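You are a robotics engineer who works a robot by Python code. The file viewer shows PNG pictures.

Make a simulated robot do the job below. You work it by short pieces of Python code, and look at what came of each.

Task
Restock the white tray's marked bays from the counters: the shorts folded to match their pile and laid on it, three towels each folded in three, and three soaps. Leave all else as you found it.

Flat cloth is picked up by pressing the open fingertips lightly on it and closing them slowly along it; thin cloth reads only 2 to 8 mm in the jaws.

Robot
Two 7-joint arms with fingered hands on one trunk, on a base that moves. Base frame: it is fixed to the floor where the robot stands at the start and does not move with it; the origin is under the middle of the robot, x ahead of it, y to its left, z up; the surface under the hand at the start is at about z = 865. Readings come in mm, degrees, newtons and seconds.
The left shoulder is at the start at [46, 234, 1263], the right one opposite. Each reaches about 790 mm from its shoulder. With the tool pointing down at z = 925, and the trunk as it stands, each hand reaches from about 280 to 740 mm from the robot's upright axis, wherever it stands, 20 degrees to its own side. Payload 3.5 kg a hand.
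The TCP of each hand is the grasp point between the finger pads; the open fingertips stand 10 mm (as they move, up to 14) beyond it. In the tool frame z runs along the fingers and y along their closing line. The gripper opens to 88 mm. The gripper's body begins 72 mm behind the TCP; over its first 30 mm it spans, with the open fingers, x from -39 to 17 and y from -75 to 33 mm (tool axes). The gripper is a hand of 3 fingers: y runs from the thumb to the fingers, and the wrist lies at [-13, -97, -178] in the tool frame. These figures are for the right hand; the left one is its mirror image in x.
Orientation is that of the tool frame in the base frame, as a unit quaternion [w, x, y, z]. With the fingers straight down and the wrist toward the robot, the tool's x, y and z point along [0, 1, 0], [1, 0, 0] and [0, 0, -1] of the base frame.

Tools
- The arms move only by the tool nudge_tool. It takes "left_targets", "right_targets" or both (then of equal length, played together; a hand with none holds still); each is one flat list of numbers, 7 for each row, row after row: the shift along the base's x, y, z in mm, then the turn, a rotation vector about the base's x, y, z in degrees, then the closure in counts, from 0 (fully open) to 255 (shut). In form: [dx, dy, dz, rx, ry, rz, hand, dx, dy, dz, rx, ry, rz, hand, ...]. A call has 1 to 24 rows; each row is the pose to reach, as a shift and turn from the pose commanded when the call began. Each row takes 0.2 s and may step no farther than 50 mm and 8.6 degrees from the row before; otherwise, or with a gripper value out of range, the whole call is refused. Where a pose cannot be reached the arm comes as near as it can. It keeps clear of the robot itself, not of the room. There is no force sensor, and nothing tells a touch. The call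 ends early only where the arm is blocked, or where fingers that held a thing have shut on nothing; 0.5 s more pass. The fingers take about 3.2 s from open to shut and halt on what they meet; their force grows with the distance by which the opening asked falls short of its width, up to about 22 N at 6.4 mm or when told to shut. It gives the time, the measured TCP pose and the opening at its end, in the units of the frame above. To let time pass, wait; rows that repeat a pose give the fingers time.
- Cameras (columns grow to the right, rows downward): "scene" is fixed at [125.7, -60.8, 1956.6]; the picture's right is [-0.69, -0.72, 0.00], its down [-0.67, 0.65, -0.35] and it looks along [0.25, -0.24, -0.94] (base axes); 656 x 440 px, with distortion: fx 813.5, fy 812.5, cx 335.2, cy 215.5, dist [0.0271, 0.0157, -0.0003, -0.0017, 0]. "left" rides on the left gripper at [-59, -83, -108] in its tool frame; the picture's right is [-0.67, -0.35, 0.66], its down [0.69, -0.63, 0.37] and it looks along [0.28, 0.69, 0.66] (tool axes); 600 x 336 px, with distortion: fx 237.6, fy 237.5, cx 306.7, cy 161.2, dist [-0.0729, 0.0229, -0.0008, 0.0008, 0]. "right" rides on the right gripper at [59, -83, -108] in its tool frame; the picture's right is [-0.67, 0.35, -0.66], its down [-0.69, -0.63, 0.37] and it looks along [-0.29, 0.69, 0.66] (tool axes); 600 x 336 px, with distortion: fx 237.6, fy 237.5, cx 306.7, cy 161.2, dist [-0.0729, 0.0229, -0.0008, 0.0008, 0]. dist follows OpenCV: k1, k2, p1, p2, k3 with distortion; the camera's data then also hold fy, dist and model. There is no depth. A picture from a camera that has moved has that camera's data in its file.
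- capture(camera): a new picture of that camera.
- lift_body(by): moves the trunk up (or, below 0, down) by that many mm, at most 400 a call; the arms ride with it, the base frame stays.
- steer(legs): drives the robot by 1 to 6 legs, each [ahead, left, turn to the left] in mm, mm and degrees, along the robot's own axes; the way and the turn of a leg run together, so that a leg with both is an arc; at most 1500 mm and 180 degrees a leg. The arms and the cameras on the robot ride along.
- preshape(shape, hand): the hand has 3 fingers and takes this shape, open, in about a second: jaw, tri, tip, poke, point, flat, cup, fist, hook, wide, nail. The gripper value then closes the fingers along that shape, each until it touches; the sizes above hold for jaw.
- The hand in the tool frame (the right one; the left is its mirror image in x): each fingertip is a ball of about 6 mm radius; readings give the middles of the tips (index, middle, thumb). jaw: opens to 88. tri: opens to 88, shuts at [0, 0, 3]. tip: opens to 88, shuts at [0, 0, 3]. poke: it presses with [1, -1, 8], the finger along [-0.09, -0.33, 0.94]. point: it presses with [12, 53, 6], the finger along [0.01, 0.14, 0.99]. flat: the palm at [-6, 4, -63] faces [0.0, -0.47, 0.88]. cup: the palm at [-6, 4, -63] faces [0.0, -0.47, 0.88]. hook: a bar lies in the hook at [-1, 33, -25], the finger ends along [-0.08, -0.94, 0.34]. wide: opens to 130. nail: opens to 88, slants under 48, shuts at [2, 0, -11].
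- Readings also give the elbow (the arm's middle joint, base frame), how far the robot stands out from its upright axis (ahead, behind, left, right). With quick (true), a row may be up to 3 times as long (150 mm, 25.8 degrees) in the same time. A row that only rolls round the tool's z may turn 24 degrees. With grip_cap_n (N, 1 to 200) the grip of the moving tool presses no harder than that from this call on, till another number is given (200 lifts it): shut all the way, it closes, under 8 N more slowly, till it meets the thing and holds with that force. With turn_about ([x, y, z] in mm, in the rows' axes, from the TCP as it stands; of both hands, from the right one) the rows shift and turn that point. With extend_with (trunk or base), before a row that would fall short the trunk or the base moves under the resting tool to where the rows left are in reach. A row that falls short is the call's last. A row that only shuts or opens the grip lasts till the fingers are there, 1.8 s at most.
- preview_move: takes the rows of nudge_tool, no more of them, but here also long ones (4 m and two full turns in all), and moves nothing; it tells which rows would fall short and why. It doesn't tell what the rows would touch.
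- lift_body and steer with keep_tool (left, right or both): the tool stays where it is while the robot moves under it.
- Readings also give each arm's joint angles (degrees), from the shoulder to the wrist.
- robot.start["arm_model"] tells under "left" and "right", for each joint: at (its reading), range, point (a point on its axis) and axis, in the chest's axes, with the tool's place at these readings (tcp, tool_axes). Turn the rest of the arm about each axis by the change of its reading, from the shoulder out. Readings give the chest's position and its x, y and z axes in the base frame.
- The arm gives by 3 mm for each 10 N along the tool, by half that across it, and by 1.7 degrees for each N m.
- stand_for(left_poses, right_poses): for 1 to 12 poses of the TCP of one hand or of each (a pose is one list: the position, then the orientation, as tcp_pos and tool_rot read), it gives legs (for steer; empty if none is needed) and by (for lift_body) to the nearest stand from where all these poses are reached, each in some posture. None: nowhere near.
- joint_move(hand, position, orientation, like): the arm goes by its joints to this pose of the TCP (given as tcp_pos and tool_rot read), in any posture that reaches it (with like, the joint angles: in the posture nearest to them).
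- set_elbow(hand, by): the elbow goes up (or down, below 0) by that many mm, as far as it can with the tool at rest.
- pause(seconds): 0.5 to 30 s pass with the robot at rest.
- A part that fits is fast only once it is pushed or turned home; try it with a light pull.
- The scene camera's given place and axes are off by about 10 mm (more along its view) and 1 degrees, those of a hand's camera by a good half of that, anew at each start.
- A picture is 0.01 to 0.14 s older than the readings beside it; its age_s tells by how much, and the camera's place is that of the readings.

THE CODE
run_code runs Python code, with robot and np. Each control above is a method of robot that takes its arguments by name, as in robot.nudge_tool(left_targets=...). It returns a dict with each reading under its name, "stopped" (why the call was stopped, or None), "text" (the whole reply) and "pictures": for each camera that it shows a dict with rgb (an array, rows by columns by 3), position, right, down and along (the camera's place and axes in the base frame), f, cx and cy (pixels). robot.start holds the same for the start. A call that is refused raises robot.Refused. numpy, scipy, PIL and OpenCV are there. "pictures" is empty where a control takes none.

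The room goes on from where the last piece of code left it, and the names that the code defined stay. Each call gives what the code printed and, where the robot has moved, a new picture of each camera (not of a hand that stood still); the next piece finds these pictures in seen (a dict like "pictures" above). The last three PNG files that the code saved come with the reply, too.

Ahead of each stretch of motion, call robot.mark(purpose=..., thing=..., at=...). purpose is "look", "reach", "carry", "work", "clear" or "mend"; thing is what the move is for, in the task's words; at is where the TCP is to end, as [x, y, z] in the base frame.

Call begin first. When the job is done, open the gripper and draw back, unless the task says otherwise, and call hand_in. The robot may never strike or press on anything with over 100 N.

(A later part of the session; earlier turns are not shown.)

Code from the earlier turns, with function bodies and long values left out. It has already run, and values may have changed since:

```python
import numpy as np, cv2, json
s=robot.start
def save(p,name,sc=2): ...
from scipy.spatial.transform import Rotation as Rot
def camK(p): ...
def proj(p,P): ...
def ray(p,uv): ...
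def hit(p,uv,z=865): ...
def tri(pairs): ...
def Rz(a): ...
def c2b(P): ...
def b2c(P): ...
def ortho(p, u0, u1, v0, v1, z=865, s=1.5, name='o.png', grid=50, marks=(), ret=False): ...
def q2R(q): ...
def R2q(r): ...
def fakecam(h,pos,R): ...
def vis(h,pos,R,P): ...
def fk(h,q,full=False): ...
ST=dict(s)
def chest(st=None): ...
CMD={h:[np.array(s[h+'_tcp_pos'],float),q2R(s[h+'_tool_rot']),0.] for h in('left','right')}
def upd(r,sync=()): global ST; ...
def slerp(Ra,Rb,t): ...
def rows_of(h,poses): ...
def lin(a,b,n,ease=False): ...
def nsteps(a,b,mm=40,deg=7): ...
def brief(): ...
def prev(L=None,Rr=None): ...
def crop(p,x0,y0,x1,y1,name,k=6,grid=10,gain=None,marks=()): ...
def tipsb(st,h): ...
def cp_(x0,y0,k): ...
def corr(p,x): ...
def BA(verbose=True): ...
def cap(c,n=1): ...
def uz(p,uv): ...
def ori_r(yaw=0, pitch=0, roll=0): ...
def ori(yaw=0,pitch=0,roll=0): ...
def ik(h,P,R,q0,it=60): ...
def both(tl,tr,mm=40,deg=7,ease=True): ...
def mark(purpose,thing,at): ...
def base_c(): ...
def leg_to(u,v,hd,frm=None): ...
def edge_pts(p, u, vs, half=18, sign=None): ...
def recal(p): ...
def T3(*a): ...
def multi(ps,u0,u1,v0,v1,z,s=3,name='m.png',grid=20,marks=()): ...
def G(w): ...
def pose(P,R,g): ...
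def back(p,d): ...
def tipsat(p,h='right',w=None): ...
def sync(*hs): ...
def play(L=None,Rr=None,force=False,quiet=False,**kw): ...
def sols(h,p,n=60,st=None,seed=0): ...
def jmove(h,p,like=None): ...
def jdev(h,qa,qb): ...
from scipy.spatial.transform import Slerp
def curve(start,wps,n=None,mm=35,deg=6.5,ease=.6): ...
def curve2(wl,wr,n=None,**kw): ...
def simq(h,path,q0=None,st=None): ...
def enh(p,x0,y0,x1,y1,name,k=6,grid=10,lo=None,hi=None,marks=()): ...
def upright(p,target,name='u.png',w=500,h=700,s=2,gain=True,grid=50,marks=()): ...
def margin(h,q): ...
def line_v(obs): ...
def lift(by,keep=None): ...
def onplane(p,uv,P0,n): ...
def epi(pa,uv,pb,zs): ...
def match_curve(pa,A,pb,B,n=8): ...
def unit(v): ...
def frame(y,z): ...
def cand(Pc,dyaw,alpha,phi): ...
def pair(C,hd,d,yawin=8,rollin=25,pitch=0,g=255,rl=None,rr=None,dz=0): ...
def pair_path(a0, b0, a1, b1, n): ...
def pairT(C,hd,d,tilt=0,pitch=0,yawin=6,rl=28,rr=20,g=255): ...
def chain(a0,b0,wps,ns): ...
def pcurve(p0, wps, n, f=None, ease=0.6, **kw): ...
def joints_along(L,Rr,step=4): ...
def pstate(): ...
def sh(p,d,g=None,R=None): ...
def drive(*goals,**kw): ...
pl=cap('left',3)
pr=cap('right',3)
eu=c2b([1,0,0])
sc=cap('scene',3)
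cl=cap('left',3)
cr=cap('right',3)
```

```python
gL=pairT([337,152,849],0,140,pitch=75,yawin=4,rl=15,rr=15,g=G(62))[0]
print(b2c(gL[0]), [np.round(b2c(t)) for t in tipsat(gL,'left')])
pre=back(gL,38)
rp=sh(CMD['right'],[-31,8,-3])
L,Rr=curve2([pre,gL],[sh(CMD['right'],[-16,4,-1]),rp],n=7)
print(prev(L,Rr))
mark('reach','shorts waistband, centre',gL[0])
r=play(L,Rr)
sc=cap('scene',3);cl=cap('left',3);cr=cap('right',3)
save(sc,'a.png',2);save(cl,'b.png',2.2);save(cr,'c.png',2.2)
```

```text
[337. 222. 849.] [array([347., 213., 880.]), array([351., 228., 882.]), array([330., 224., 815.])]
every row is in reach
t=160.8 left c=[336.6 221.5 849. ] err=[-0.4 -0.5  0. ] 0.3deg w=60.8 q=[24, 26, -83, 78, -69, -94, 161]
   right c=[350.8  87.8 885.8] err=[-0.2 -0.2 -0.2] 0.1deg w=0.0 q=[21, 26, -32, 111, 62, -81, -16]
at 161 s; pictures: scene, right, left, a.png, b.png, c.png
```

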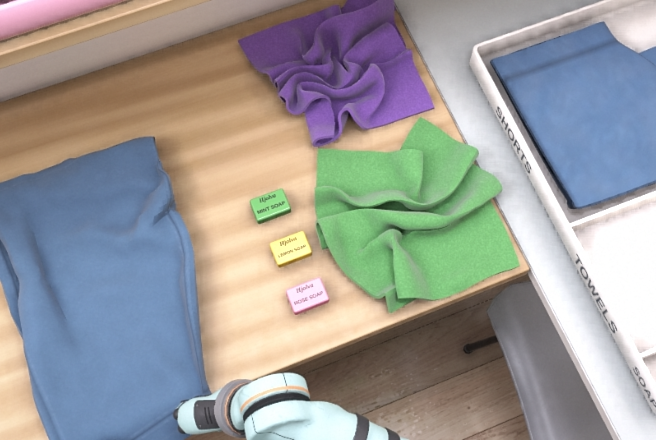

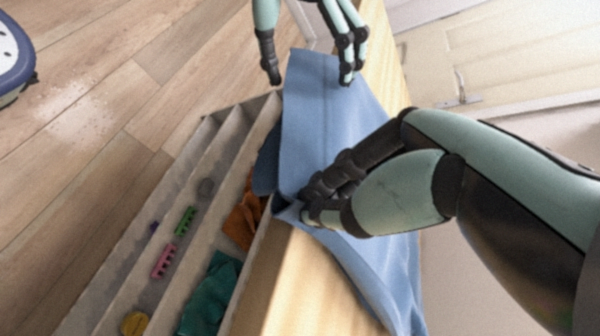

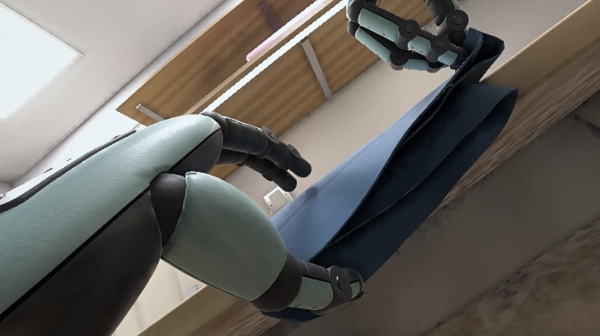

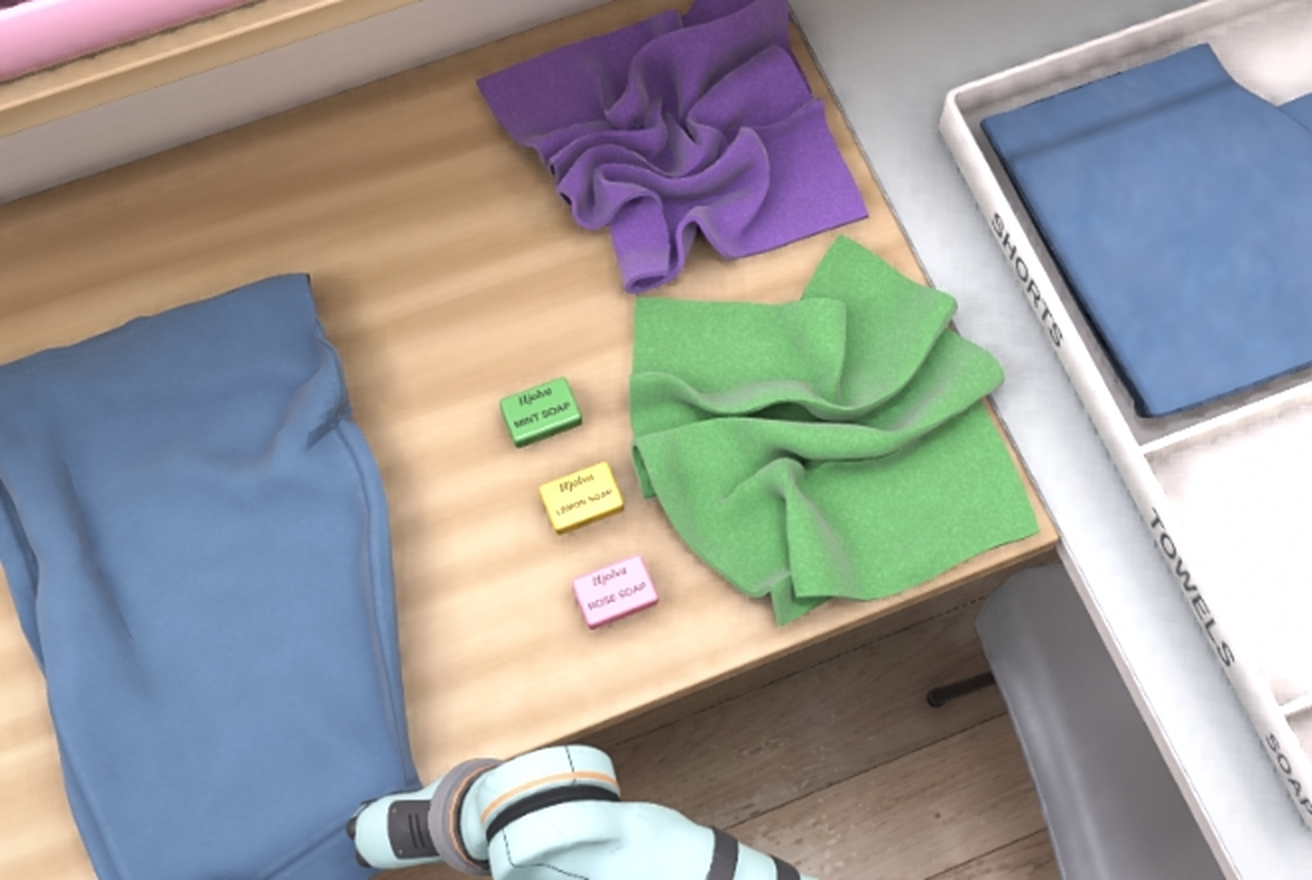

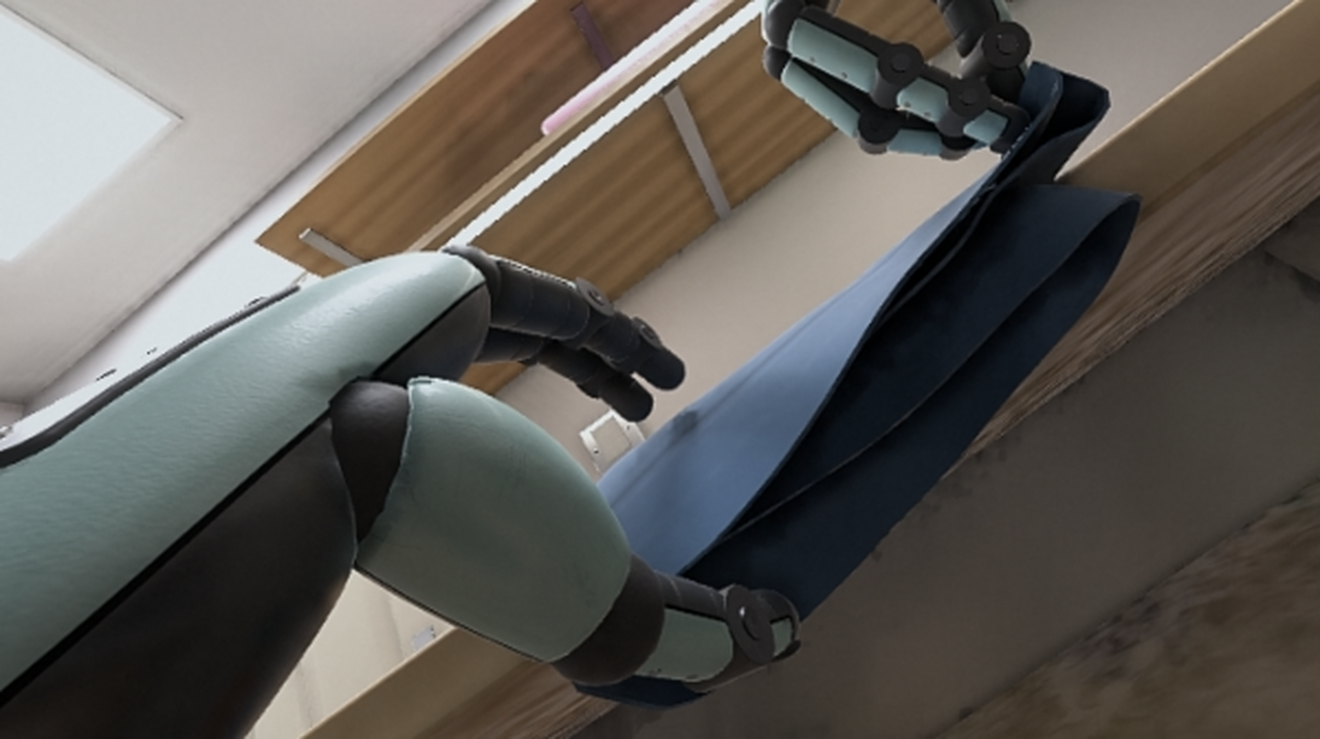

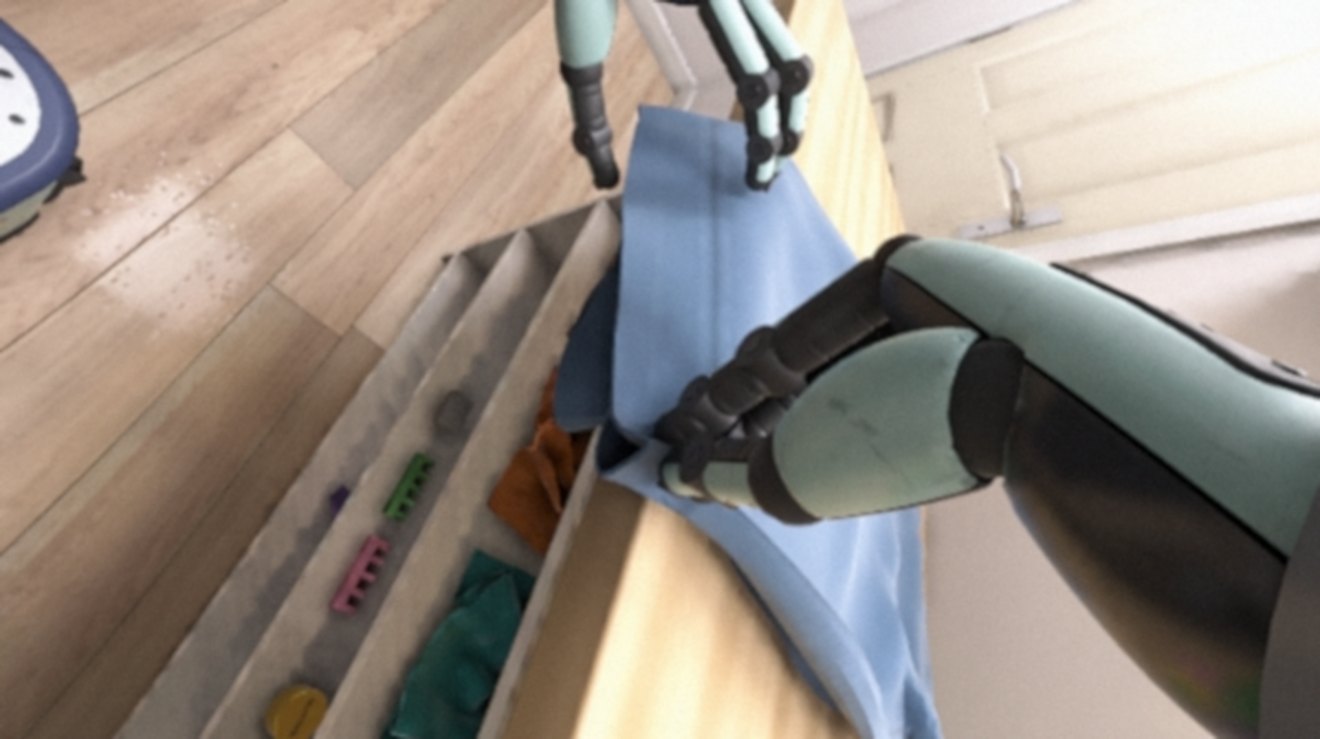

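```python
tp=tipsb(ST,'left');print([np.round(b2c(t)) for t in tp])
enh(cl,230,150,440,336,'a.png',k=6,lo=5,hi=110,marks=[proj(cl,t) for t in tp])
crop(cr,230,20,390,220,'b.png',k=6,marks=[proj(cr,t) for t in tp])
enh(cl,380,0,560,200,'c.png',k=6,lo=5,hi=90)
```

```text
[array([348., 213., 884.]), array([352., 228., 883.]), array([329., 224., 812.])]
at 161 s; pictures: a.png, b.png, c.png
```

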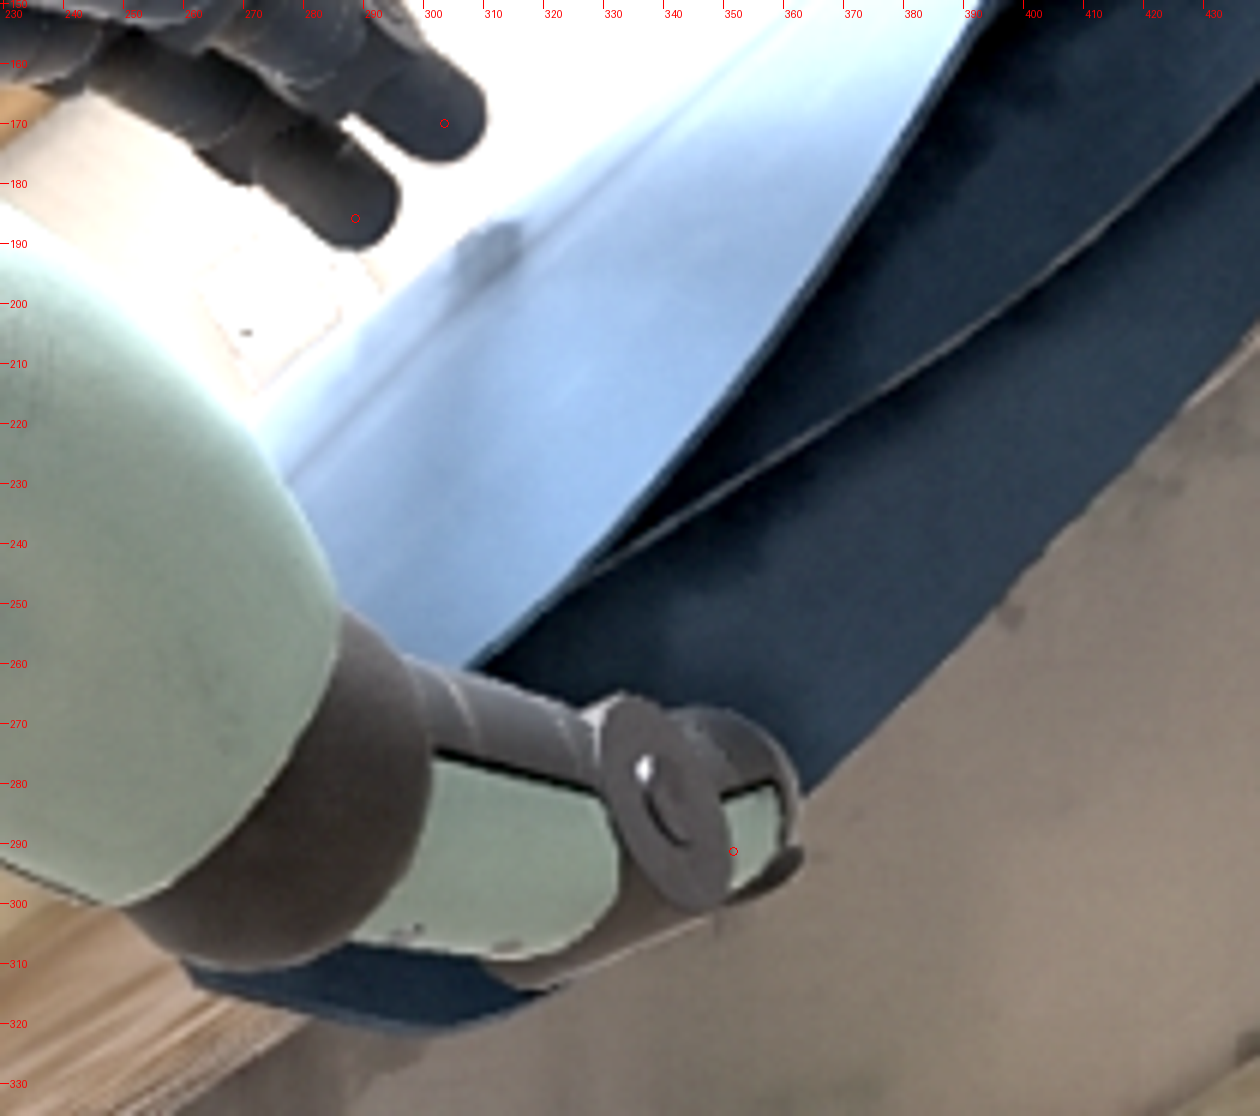

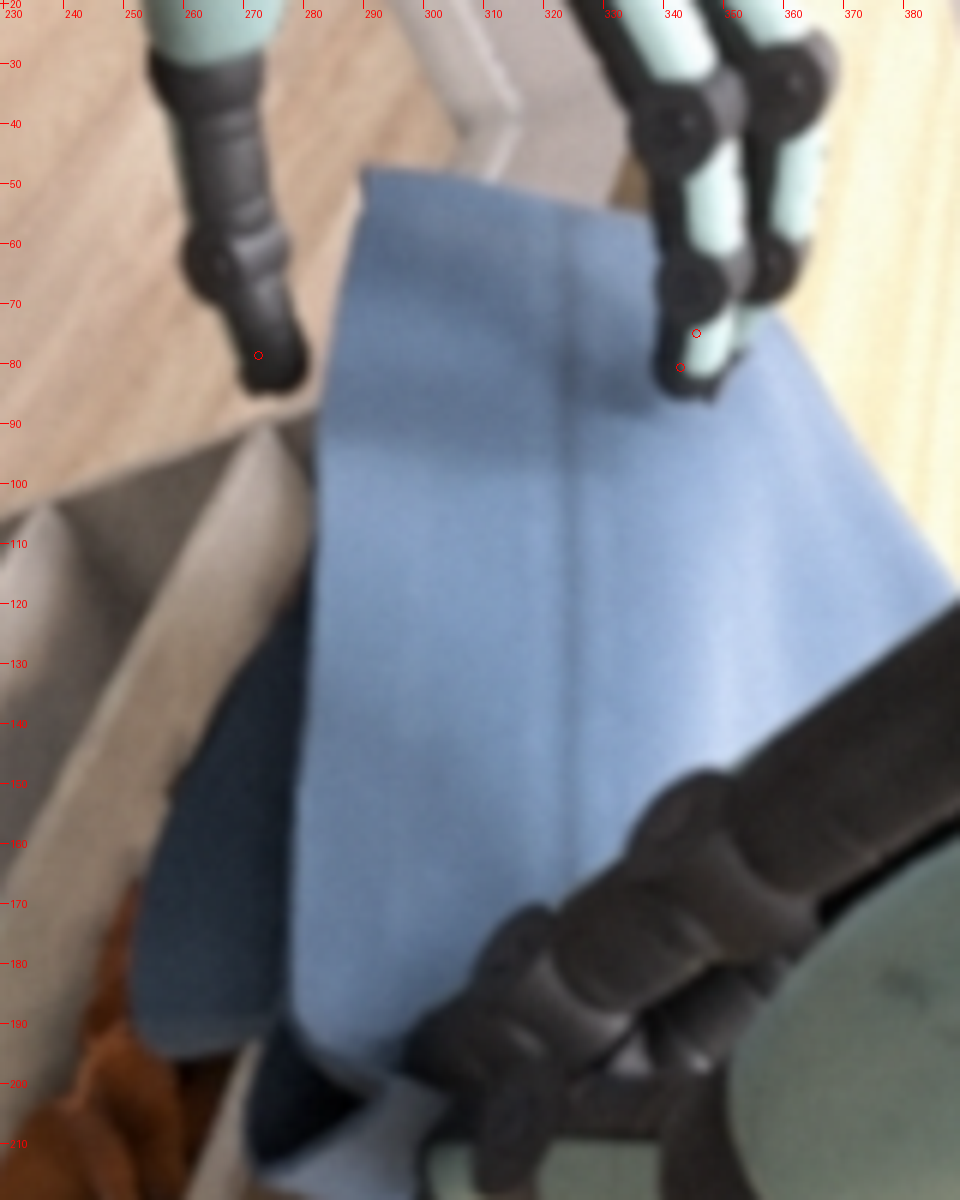

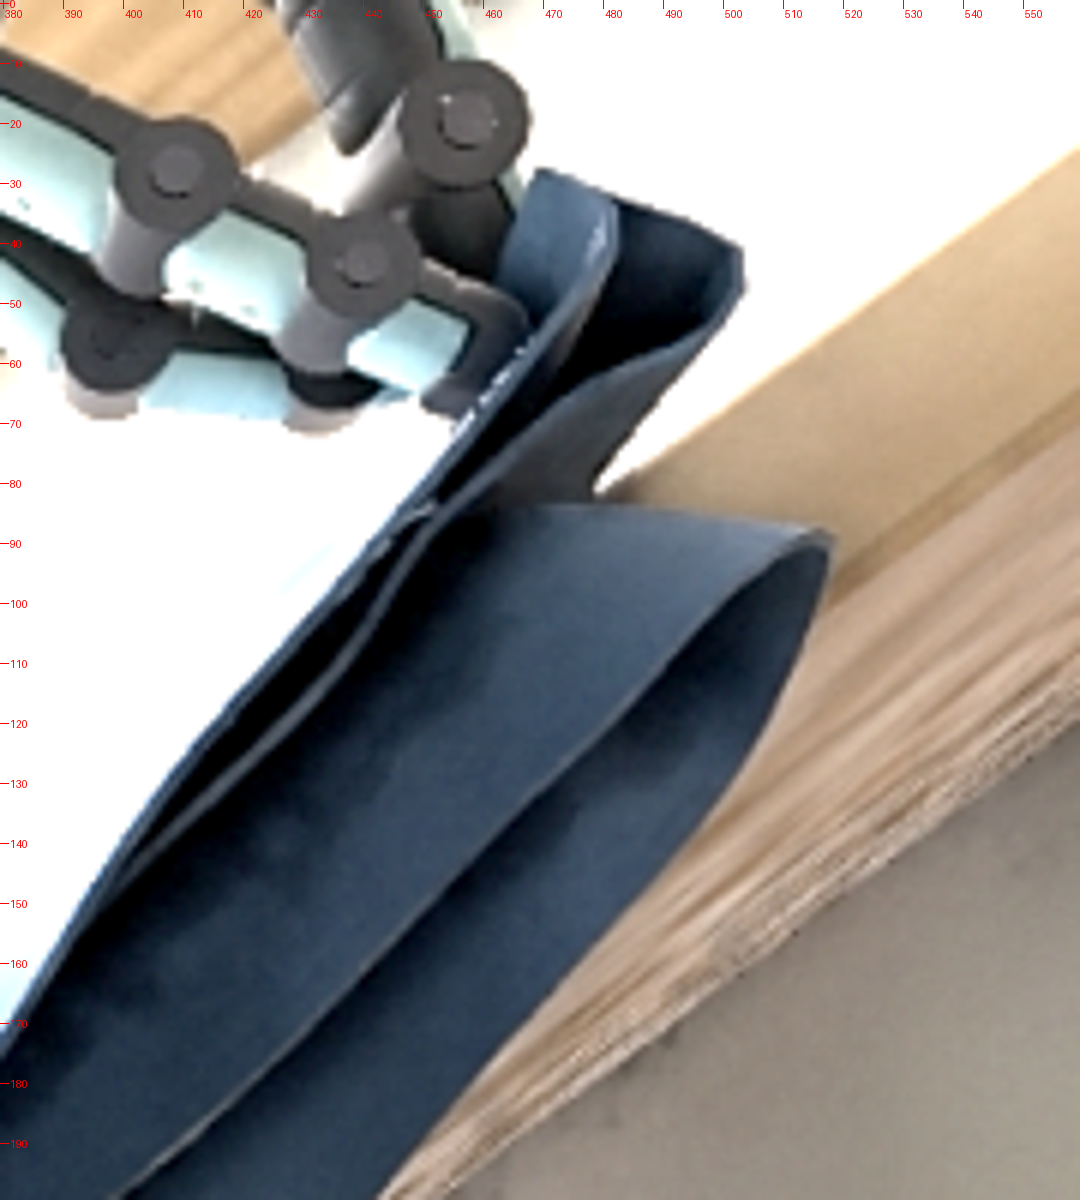

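```python
np.set_printoptions(suppress=True,linewidth=150)
print('cams',b2c(cl['position']),b2c(cr['position']))
top=match_curve(cr,[(290,49),(285,75),(282,100),(280,130),(278,160),(278,185)],cl,[(262,313),(285,280),(308,261),(326,245),(350,216),(372,185),(393,152),(410,125),(445,85),(470,55)],n=10)
print(np.round(np.c_[b2c(top[:,:3]),top[:,3]],1))
bot=match_curve(cr,[(281,112),(268,133),(258,155),(252,180),(252,190),(258,195)],cl,[(320,315),(363,283),(400,244),(427,219),(443,198),(475,160),(500,133),(512,110),(518,90)],n=8)
print(np.round(np.c_[b2c(bot[:,:3]),bot[:,3]],1))
print(T3((cl,(517,90)),(cr,(255,194))),T3((cl,(503,43)),(cr,(273,213))))
for uv in [(262,313),(300,322),(320,315),(363,283),(400,244)]:
    c,v=ray(cl,np.array([uv],float));c=b2c(c);v=b2c(v[0])
    print(uv,[np.round(c+v*(u-c[0])/v[0]).tolist() for u in (325,335,345,355)])
```

```text
cams [213.1 199.  813.8] [242.8  28.  960.7]
[[320.7 262.2 824.7   0.1]
 [322.2 229.9 832.2   0.1]
 [323.8 203.5 838.4   0.1]
 [323.  176.3 847.7   0. ]
 [322.4 154.  855.7   0.1]
 [324.4 138.5 859.7   0.1]
 [326.3 124.9 863.1   0.1]
 [327.8 112.3 866.5   0. ]
 [329.8 101.5 869.3   0.4]
 [334.7  93.7 869.    4.8]]
[[353.8 198.6 815.9   0.1]
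 [350.3 177.5 818.4   0.1]
 [345.3 156.6 823.3   0. ]
 [343.1 139.7 826.8   0. ]
 [342.4 125.8 829.    0.1]
 [342.2 112.6 832.8   0. ]
 [340.   99.1 839.7   0. ]
 [349.8  96.6 838.7   0. ]]
(array([343.5,  93.5, 842.6]), array([0., 0.])) (array([339.7,  77.2, 868. ]), array([0.5, 0.5]))
(262, 313) [[325.0, 265.0, 825.0], [335.0, 270.0, 826.0], [345.0, 276.0, 827.0], [355.0, 282.0, 828.0]]
(300, 322) [[325.0, 250.0, 813.0], [335.0, 254.0, 813.0], [345.0, 259.0, 813.0], [355.0, 263.0, 813.0]]
(320, 315) [[325.0, 240.0, 811.0], [335.0, 244.0, 811.0], [345.0, 248.0, 811.0], [355.0, 251.0, 810.0]]
(363, 283) [[325.0, 217.0, 812.0], [335.0, 218.0, 812.0], [345.0, 220.0, 812.0], [355.0, 222.0, 812.0]]
(400, 244) [[325.0, 195.0, 816.0], [335.0, 194.0, 816.0], [345.0, 194.0, 817.0], [355.0, 193.0, 817.0]]
at 161 s; pictures: none, as the robot has not moved
```

```python
for uv in [(484,80),(560,25),(519,93),(560,64)]:
    print(uv,np.round(b2c(onplane(cl,np.array([uv],float),c2b([365,0,0]),c2b([1,0,0])))[0],1))
print([ (j['range']) for j in s['arm_model']['left']['joints']] if 'joints' in s['arm_model']['left'] else s['arm_model']['left'].keys())
def thumbpose(T,R,w,h='left'):
    M=R.as_matrix();return (c2b(T)-M@np.array([0,-(w/2+6),1.5]),R,G(w))
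for pit,rl,yi in [(75,15,4),(80,15,4),(85,15,4),(80,15,-4),(80,10,4),(80,20,4),(80,15,12)]:
    R=pairT([0,0,0],0,0,pitch=pit,yawin=yi,rl=rl)[0][1]
    wp=[thumbpose([345,224,797],R,80),thumbpose([374,220,798],R,86),thumbpose([372,220,806],R,80),thumbpose([353,222,812],R,70),thumbpose([334,223,831],R,45),thumbpose([328,223,843],R,20)]
    L=curve(CMD['left'],wp,n=14)
    print(pit,rl,yi,prev(L,None)[:200])
```

```text
(484, 80) [365.   82.5 865.6]
(560, 25) [365.   22.6 864.5]
(519, 93) [365.   77.  845.1]
(560, 64) [365.   46.9 844.4]
dict_keys(['at', 'range', 'point', 'axis', 'slides', 'tcp', 'tool_axes'])
75 15 4 every row is in reach
80 15 4 every row is in reach
85 15 4 left hand would fall short: row 7, 8 (row 7: joint 7 at its end (1 is at the shoulder); short by 8.0 mm and 0.0 degrees; another posture of the arm reaches the last pose; with extend_with the robot lo
80 15 -4 left hand would fall short: row 6, 7, 8, 9, 10 (row 6: joint 7 at its end (1 is at the shoulder); short by 7.0 mm and 2.0 degrees; another posture of the arm reaches the last pose; with extend_with th
80 10 4 every row is in reach
80 20 4 every row is in reach
80 15 12 every row is in reach
at 161 s; pictures: scene
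```

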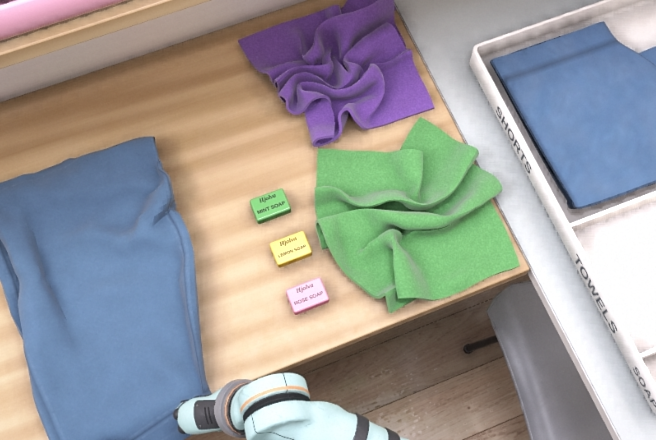

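```python
R=pairT([0,0,0],0,0,pitch=78,yawin=7,rl=15)[0][1]
wp=[thumbpose([338,225,799],R,78),thumbpose([374,221,798],R,86)]
L=curve(CMD['left'],wp,n=6)
mark('reach','shorts waistband, centre',L[-1][0])
r=play(L,None)
cl=cap('left',3);cr=cap('right',3)
tp=tipsb(ST,'left');print([np.round(b2c(t)) for t in tp])
enh(cl,230,120,460,336,'a.png',k=5,lo=5,hi=110,marks=[proj(cl,t) for t in tp])
crop(cr,230,20,390,220,'b.png',k=5,marks=[proj(cr,t) for t in tp])
```

```text
t=162.5 left c=[382.6 214.8 846.3] err=[-0.1 -0.6  0.4] 0.1deg w=80.0 q=[29, 21, -82, 67, -71, -91, 164]
   right c=[350.9  87.8 885.9] err=[-0.1 -0.2 -0.1] 0.1deg w=0.0 q=[21, 26, -32, 111, 62, -81, -16]
[array([394., 204., 892.]), array([398., 218., 894.]), array([374., 221., 798.])]
at 162 s; pictures: scene, left, a.png, b.png
```

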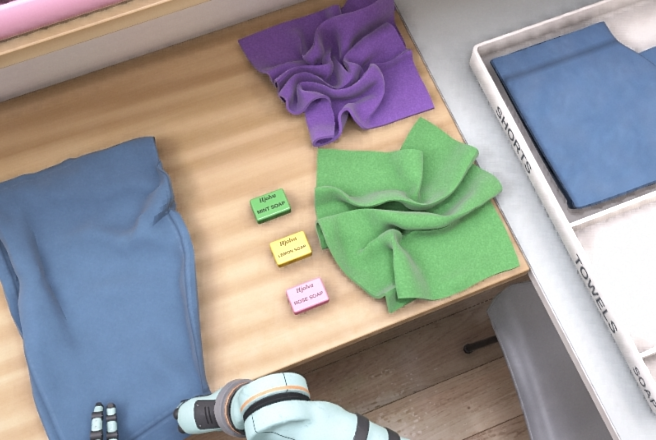

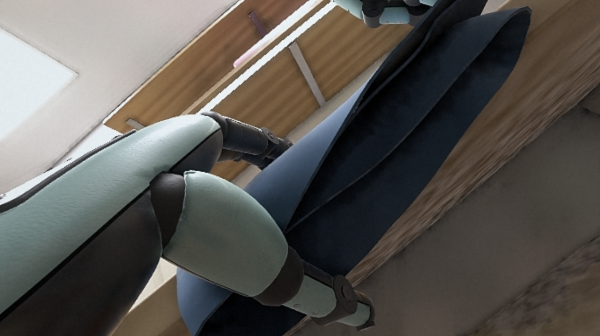

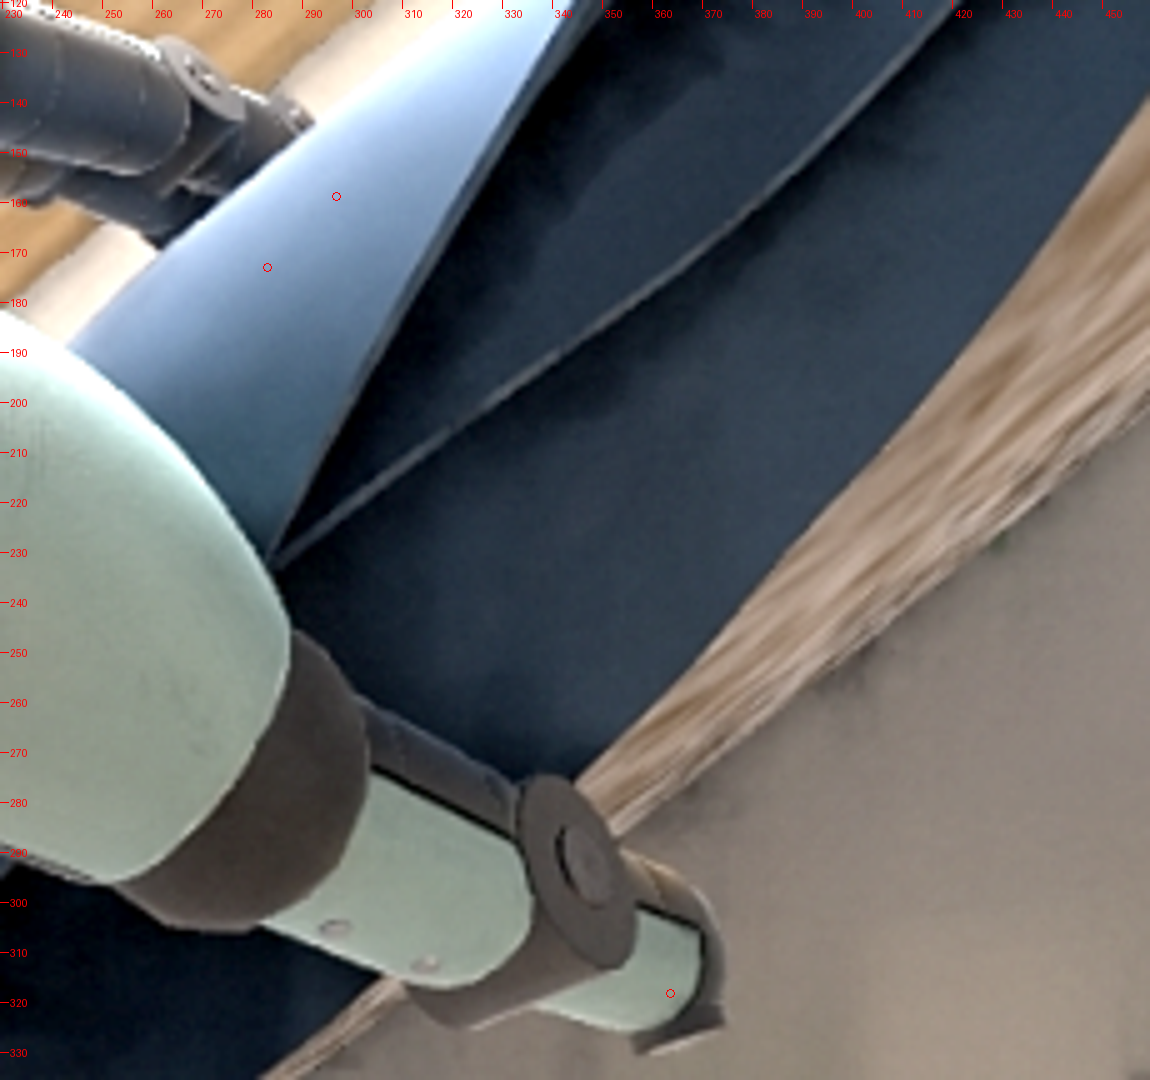

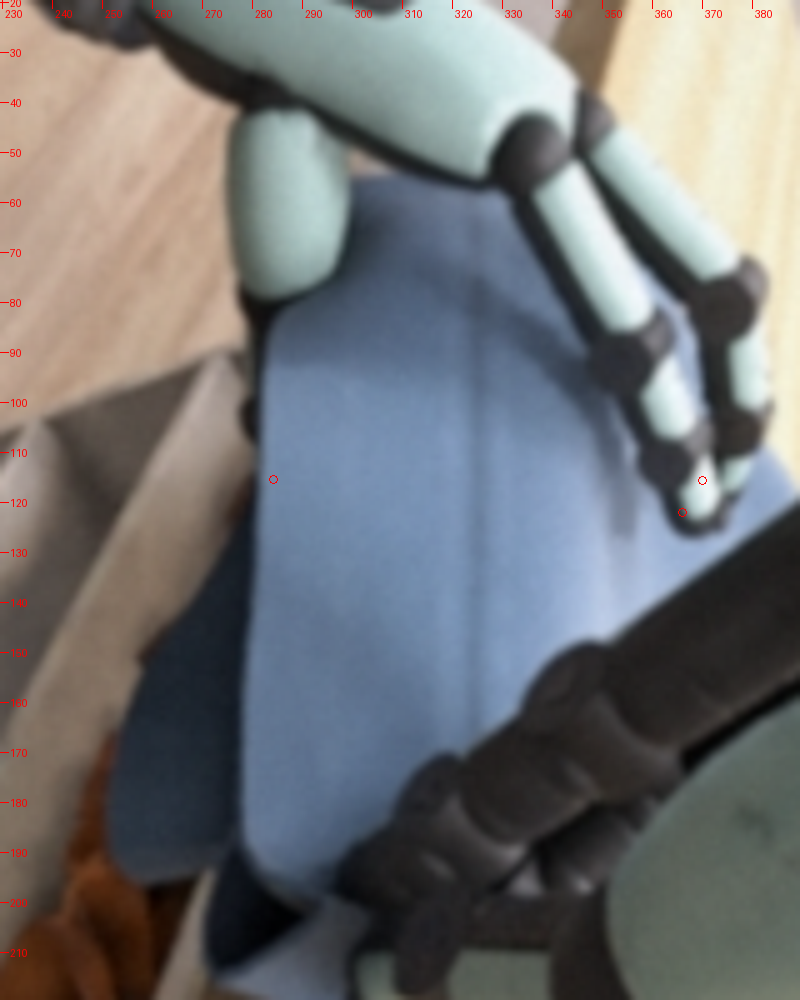

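```python
wp=[thumbpose([373,221,808],R,76),thumbpose([359,222,816],R,62),thumbpose([346,223,826],R,44),thumbpose([336,224,838],R,24),thumbpose([331,224,849],R,8)]
L=curve(CMD['left'],wp,n=13,ease=.2)
L+= [(L[-1][0],R,255)]*3
print(b2c(L[-1][0]))
mark('reach','shorts waistband, centre',L[-1][0])
r=play(L,None)
cl=cap('left',3);cr=cap('right',3)
tp=tipsb(ST,'left');print([np.round(b2c(t)) for t in tp])
enh(cl,200,20,540,336,'a.png',k=4,lo=5,hi=110,marks=[proj(cl,t) for t in tp])
crop(cr,230,20,390,220,'b.png',k=5,marks=[proj(cr,t) for t in tp])
```

```text
[331.7 223.2 859.1]
t=166.4 left c=[331.  223.1 859.5] err=[-0.6 -0.1  0.4] 0.1deg w=6.5 q=[25, 27, -84, 80, -70, -95, 158]
   right c=[350.8  87.8 885.9] err=[-0.2 -0.2 -0.1] 0.2deg w=0.0 q=[21, 26, -32, 111, 62, -81, -16]
[array([332., 213., 864.]), array([337., 230., 867.]), array([331., 222., 854.])]
at 167 s; pictures: scene, left, a.png, b.png
```

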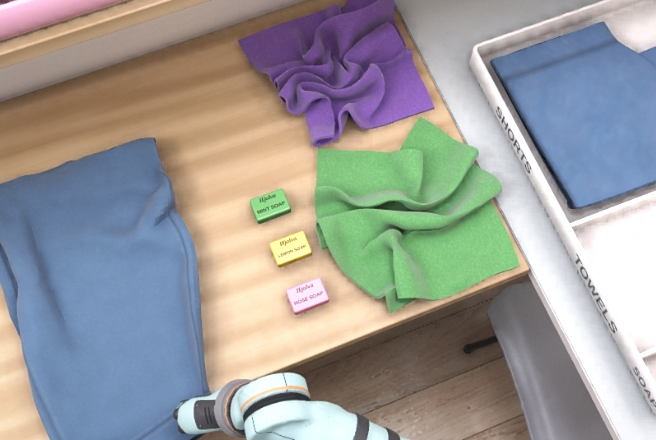

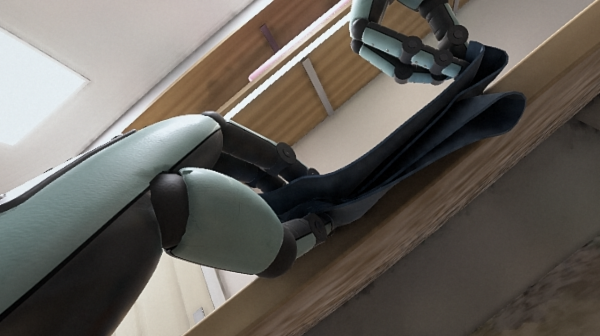

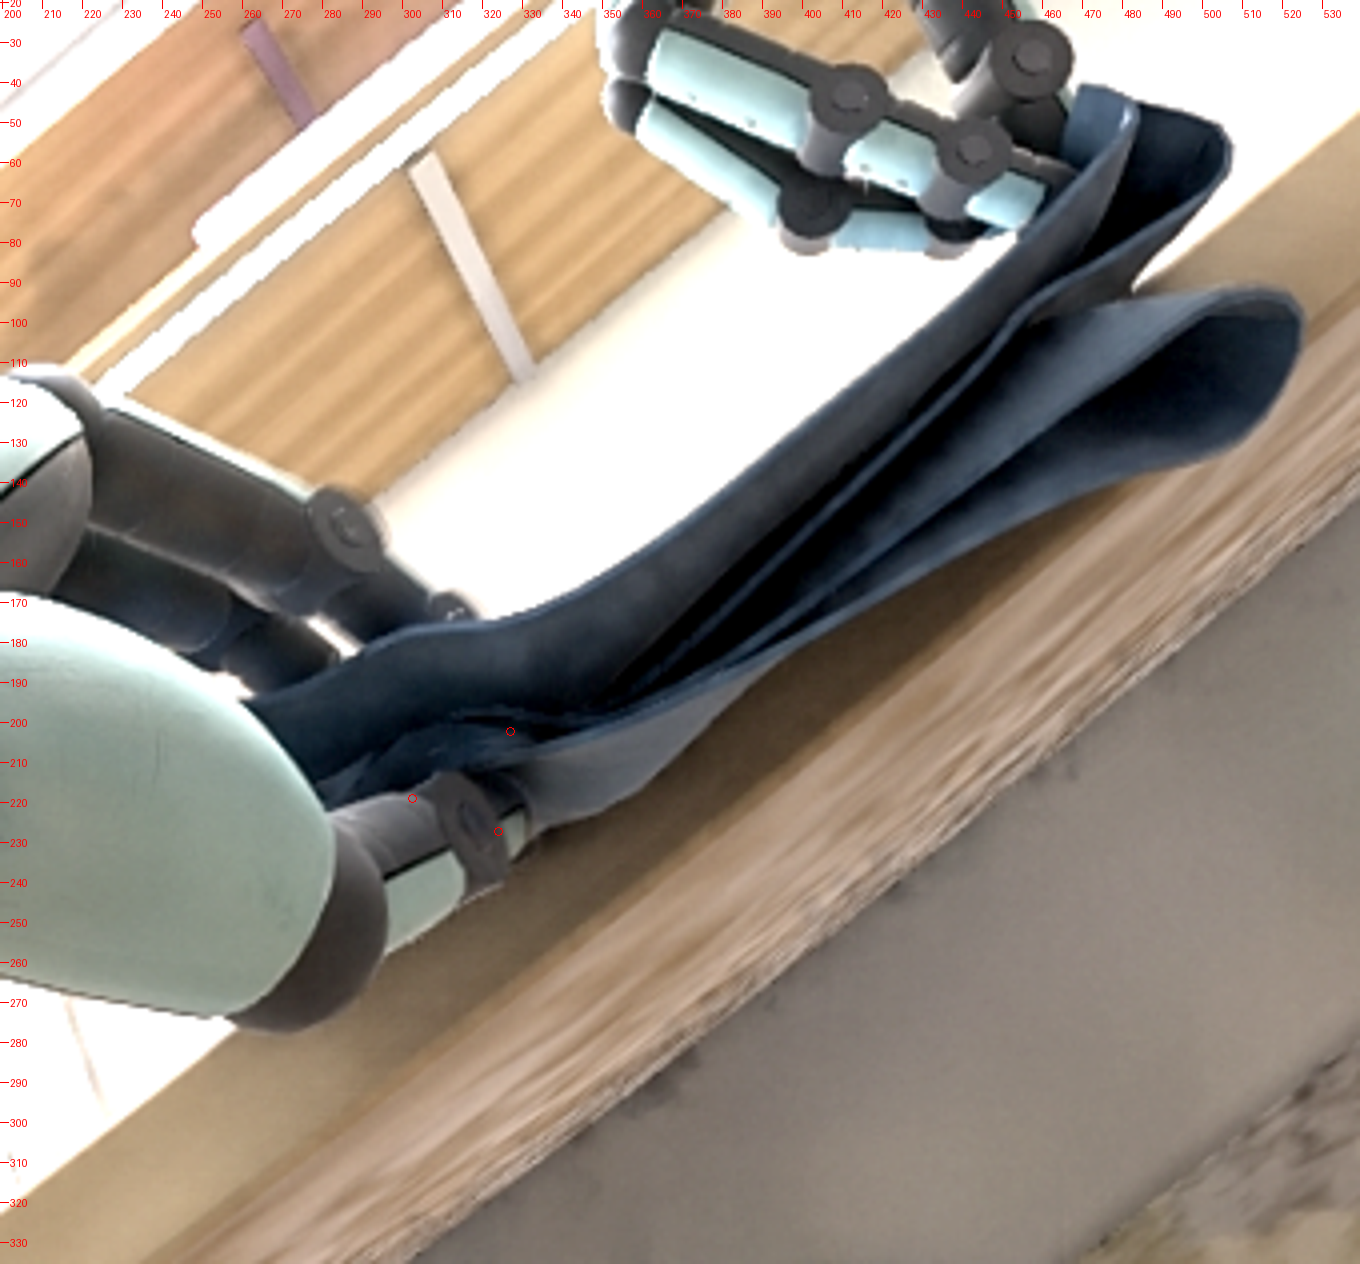

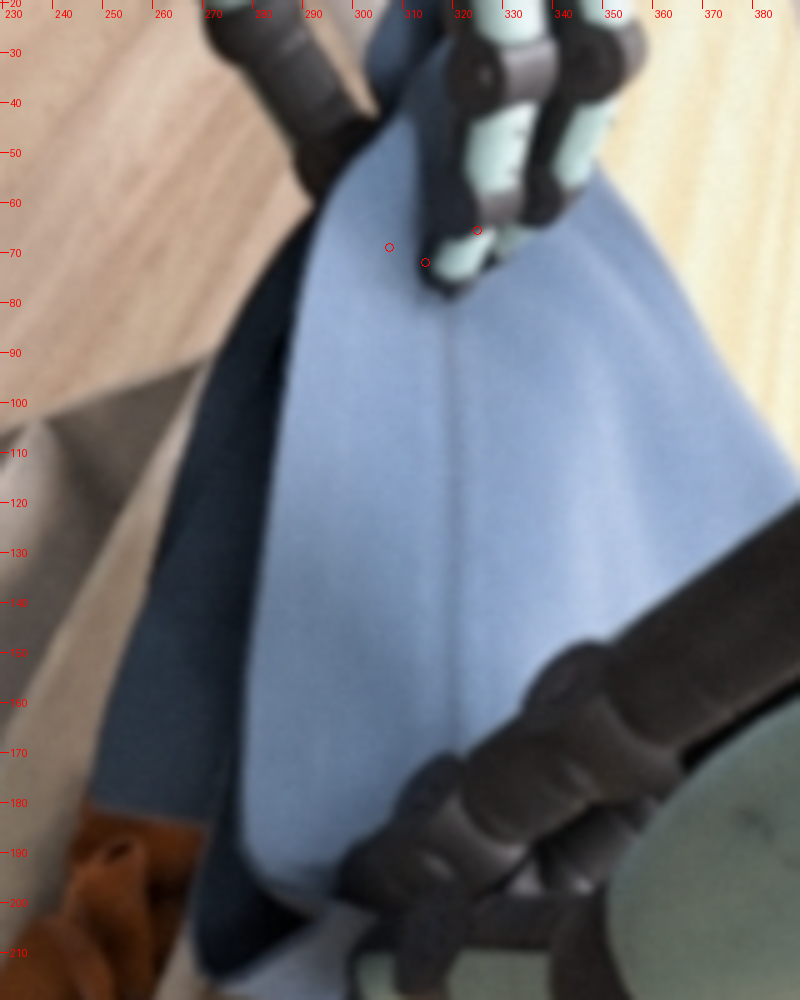

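```python
top=match_curve(cr,[(292,62),(287,90),(283,120),(280,150),(278,175),(279,190)],cl,[(290,182),(320,174),(345,165),(380,143),(420,110),(453,80),(475,55),(480,45)],n=8)
print(np.round(np.c_[b2c(top[:,:3]),top[:,3]],1))
bot=match_curve(cr,[(290,63),(272,88),(262,120),(254,150),(248,172),(246,180)],cl,[(330,208),(360,196),(400,179),(440,157),(470,143),(505,133),(520,117),(524,98),(515,91)],n=8)
print(np.round(np.c_[b2c(bot[:,:3]),bot[:,3]],1))
print(T3((cl,(521,95)),(cr,(246,180))),T3((cl,(505,54)),(cr,(272,214))))
for pit in (55,62,70,78):
  for rr in (15,25):
    Rr_=pairT([0,0,0],0,0,pitch=pit,yawin=4,rr=rr)[1][1]
    gR=pose([340,102,858],Rr_,G(60))
    w1=sh(CMD['right'],[-25,-15,28],g=G(40))
    Rm=Slerp([0,1],Rot.concatenate([CMD['right'][1],Rr_]))
    path=curve(CMD['right'],[(w1[0],Rm(.1),w1[2]),pose([295,70,895],Rm(.55),G(55)),back(gR,50),gR])
    print(pit,rr,len(path),prev(None,path)[:200])
joints_along(None,path)
```

```text
[[306.9 190.8 862.    0.1]
 [311.9 173.1 862.3   0. ]
 [315.7 155.1 864.1   0.1]
 [319.2 139.  865.9   0. ]
 [322.3 124.1 868.1   0.1]
 [324.8 110.2 870.7   0. ]
 [326.8  97.4 873.4   0. ]
 [329.4  86.3 876.7   1.5]]
[[312.6 204.9 851.2   0.1]
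 [313.9 187.3 846.1   0.1]
 [315.8 170.3 842.6   0. ]
 [320.3 155.  840.7   0.1]
 [325.1 141.2 838.4   0.1]
 [330.9 128.9 835.2   0.1]
 [334.7 115.3 834.3   0. ]
 [334.1  98.9 839.3   1.9]]
(array([333.6,  99. , 841.6]), array([1.4, 1.4])) (array([339.8,  76.5, 867.9]), array([0.3, 0.3]))
55 15 16 every row is in reach
55 25 15 every row is in reach
62 15 16 every row is in reach
62 25 16 every row is in reach
70 15 16 every row is in reach
70 25 16 every row is in reach
78 15 17 every row is in reach
78 25 17 every row is in reach
r 3 [  5  29 -24 123  59 -64 -23] 0 tcp [316.  69. 913.] elb [  -9. -207.  975.] wr [ 218.  -47. 1047.]
r 7 [ -9  30 -27 118  67 -18 -56] 0 tcp [296.  69. 897.] elb [ -87. -211.  977.] wr [159. -64. 962.]
r 11 [  5  40 -59 100  45  51 -53] 0 tcp [294.  76. 880.] elb [ -21. -246.  997.] wr [127. -41. 860.]
r 15 [  9  27 -60  80  33  71 -48] 0 tcp [323.  94. 862.] elb [   1. -185.  966.] wr [148.  -1. 802.]
r 16 [ 12  25 -60  76  33  71 -46] 0 tcp [340. 102. 858.] elb [  17. -174.  965.] wr [169.   6. 800.]
at 167 s; pictures: scene
```

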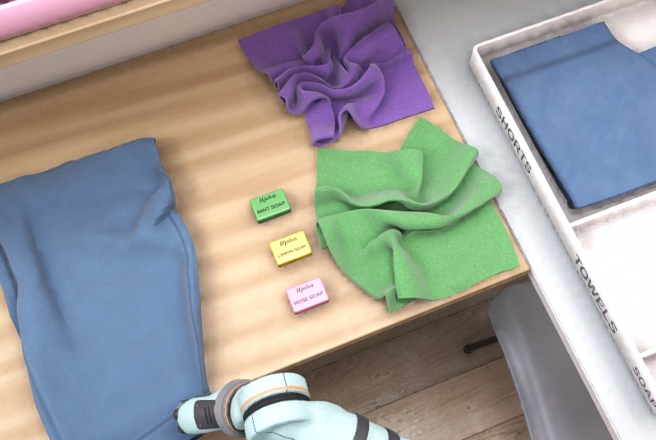

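```python
RR=pairT([0,0,0],0,0,pitch=78,yawin=7,rr=22)[1][1]
gR=pose([343,110,860],RR,255)
Rm=Slerp([0,1],Rot.concatenate([CMD['right'][1],RR]))
w1=sh(CMD['right'],[-18,-12,26],g=G(36))
preR=thumbpose([300,92,818],RR,64,'right')
pathR=curve(CMD['right'],[(w1[0],Rm(.06),w1[2]),pose([296,66,890],Rm(.55),G(55)),preR,thumbpose([352,111,820],RR,64,'right'),gR])
S=simq('right',pathR);qR=S[-1][0];print(len(pathR),qR)
p0=(337,166.5,860,5,113.6,0,78)
wps=[(325,168,930,4,113.6,0,62),(312,170,1060,4,113.6,0,35),(305,170,1165,4,113.6,0,20),(335,170,1120,4,113.6,0,8),(440,170,1080,4,113.6,0,0),(525,170,1000,4,113.6,0,-8),(565,170,895,4,113.6,0,-12)]
L,Rr=pcurve(p0,wps,36,rl=22,rr=22,yawin=6)
SL=simq('left',L);SR=simq('right',Rr,q0=qR)
for i in range(0,36,3): print(i,b2c(L[i][0]).round(),SL[i][0].astype(int),SL[i][1],SL[i][2],'|',SR[i][0].astype(int),SR[i][1],SR[i][2])
print(SL[-1],SR[-1])
t=prev([CMD['left']]*len(pathR[::2])+L[::3],pathR[::2]+Rr[::3]);print(t)
```

```text
17 [ 11.  23. -58.  78.  34.  67. -51.]
0 [331. 223. 867.] [ 26  29 -84  83 -69 -93 159] 0 [ 81. 518. 989.] | [ 12  27 -60  81  36  64 -47] 0 [  18. -183.  969.]
3 [326. 224. 897.] [ 27  35 -84  98 -62 -87 148] 0 [  86.  546. 1005.] | [  7  30 -55  97  51  48 -53] 0 [  -6. -202.  973.]
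6 [320. 225. 939.] [ 28  41 -81 115 -48 -82 135] 0 [  91.  572. 1025.] | [ -2  27 -43 113  84  25 -76] 0 [ -51. -192.  965.]
9 [314. 226. 992.] [ 30  45 -74 132 -23 -84 120] 0 [ 100.  587. 1043.] | [   8   35  -47  130  131   46 -120] 0 [  -1. -228.  988.]
12 [ 308.  227. 1057.] [ -7  -9 -26 143  11 -74  29] 0 [-74. 347. 947.] | [  24   40  -45  143  151   78 -136] 0 [  82. -240. 1025.]
15 [ 302.  227. 1152.] [  25  -22  -12  143   25 -132   45] 25 [ 69. 280. 992.] | [  36   14  -18  143  153  130 -171] 15 [ 151. -114. 1013.]
18 [ 322.  227. 1129.] [  32  -20   -6  139   60 -159   83] 0 [ 100.  288. 1004.] | [  42   23  -22  137  163  131 -171] 7 [ 176. -151. 1046.]
21 [ 392.  227. 1097.] [  37   -9   -2  121   60 -141   79] 0 [ 140.  339. 1009.] | [  43   18  -21  120  163  124 -171] 27 [ 180. -125. 1042.]
24 [ 463.  227. 1062.] [  44   -1   -1  100   56 -123   70] 0 [ 174.  369. 1030.] | [  46   12  -19  101  163  113 -171] 44 [ 190.  -92. 1047.]
27 [ 514.  227. 1011.] [  49    2   -1   80   52 -106   60] 0 [ 195.  382. 1051.] | [  49    6  -14   83  163  102 -171] 56 [ 195.  -59. 1052.]
30 [541. 227. 961.] [ 52   4  -2  63  49 -92  52] 0 [ 207.  384. 1065.] | [  51    1   -9   67  163   91 -171] 61 [ 199.  -33. 1059.]
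33 [556. 227. 917.] [ 55   4  -3  49  47 -80  44] 0 [ 218.  381. 1080.] | [  55   -3   -2   51  163   79 -171] 63 [ 207.  -12. 1075.]
(array([ 57.,   4.,  -4.,  40.,  46., -73.,  40.]), 0, array([ 223.,  377., 1089.])) (array([  78.,   -2.,   21.,    3.,  163.,   52., -171.]), 56, array([ 255.,    5., 1182.]))
left hand would fall short: row 14, 15, 16, 17, 18 (row 14: joint 4 at its end (1 is at the shoulder); short by 8.0 mm and 2.0 degrees; another posture of the arm reaches the last pose; with extend_with the robot looks for a place from which the rows are in reach)
right hand would fall short: row 15, 16, 17, 18, 19, 20, 21 (row 15: joint 4, 7 at its end (1 is at the shoulder); short by 79.0 mm and 10.0 degrees; another posture of the arm reaches the last pose; with extend_with the robot looks for a place from which the rows are in reach)
at 167 s; pictures: scene
```

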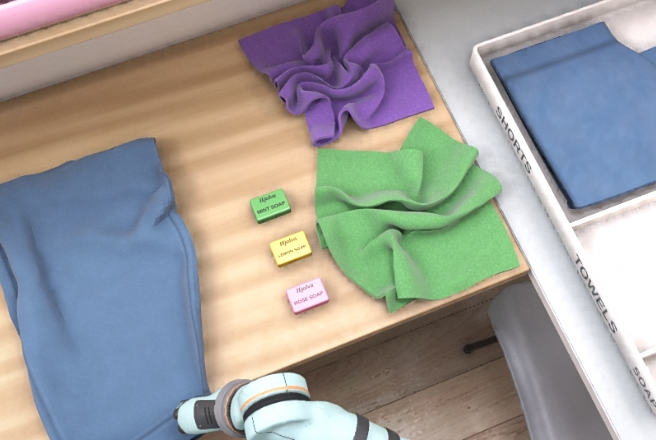

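```python
def st_at(du=0,dv=0,dz=0):
    st=dict(ST);st['chest position']=np.array(ST['chest position'])+c2b([du,dv,dz]);return st
for mid in [(25,30,5),(10,35,15),(0,25,15),(35,20,5)]:
    pathR=curve(CMD['right'],[(w1[0],Rm(.0),w1[2]),pose([296,66,895],ori(*mid),G(55)),preR,thumbpose([352,111,820],RR,64,'right'),gR])
    S=simq('right',pathR);print(mid,len(pathR),S[-1],max(x[1] for x in S),min(abs(x[0][5]) for x in S))
print([ (q.round(),round(m)) for q,m,el in sols('right',gR,n=25)])
```

```text
(25, 30, 5) 22 (array([ -0.,  13., -37.,  77.,   8.,  55., -31.]), 0, array([ -42., -121.,  945.])) 0 4.0
(10, 35, 15) 25 (array([ -3.,   9., -32.,  77.,  -1.,  53., -24.]), 0, array([ -54., -103.,  942.])) 0 6.0
(0, 25, 15) 28 (array([ -7.,   0., -20.,  77., -23.,  53.,  -9.]), 0, array([-73., -63., 942.])) 0 0.0
(35, 20, 5) 22 (array([  2.,  15., -42.,  78.,  15.,  57., -36.]), 0, array([ -32., -133.,  947.])) 0 1.0
[(array([ -9., -15.,  -1.,  77., -57.,  61.,   7.]), 8), (array([ -9., -21.,   7.,  77., -71.,  67.,  11.]), 2), (array([  -4.,    6.,  -27.,   77., -162.,  -52., -171.]), 1), (array([  -4.,    6.,  -27.,   77., -162.,  -52., -171.]), 1), (array([  -9.,  -22.,    9.,   77.,  144.,  -68., -132.]), 1), (array([  43.,   28., -108.,   78.,   61.,  112.,  -78.]), 39), (array([ 18.,  27., -69.,  78., -94., -76., 164.]), 8), (array([  -9.,  -20.,    6.,   77.,  147.,  -66., -134.]), 3), (array([  -9.,  -18.,    3.,   77.,  150.,  -64., -136.]), 5), (array([  -9.,  -14.,   -2.,   77.,  156.,  -60., -141.]), 8), (array([ 17.,  26., -67.,  78., -96., -75., 164.]), 8), (array([ 20.,  28., -73.,  78.,  46.,  79., -62.]), 51), (array([   8.,   21.,  -53.,   78., -116.,  -64.,  167.]), 5)]
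at 167 s; pictures: none, as the robot has not moved
```

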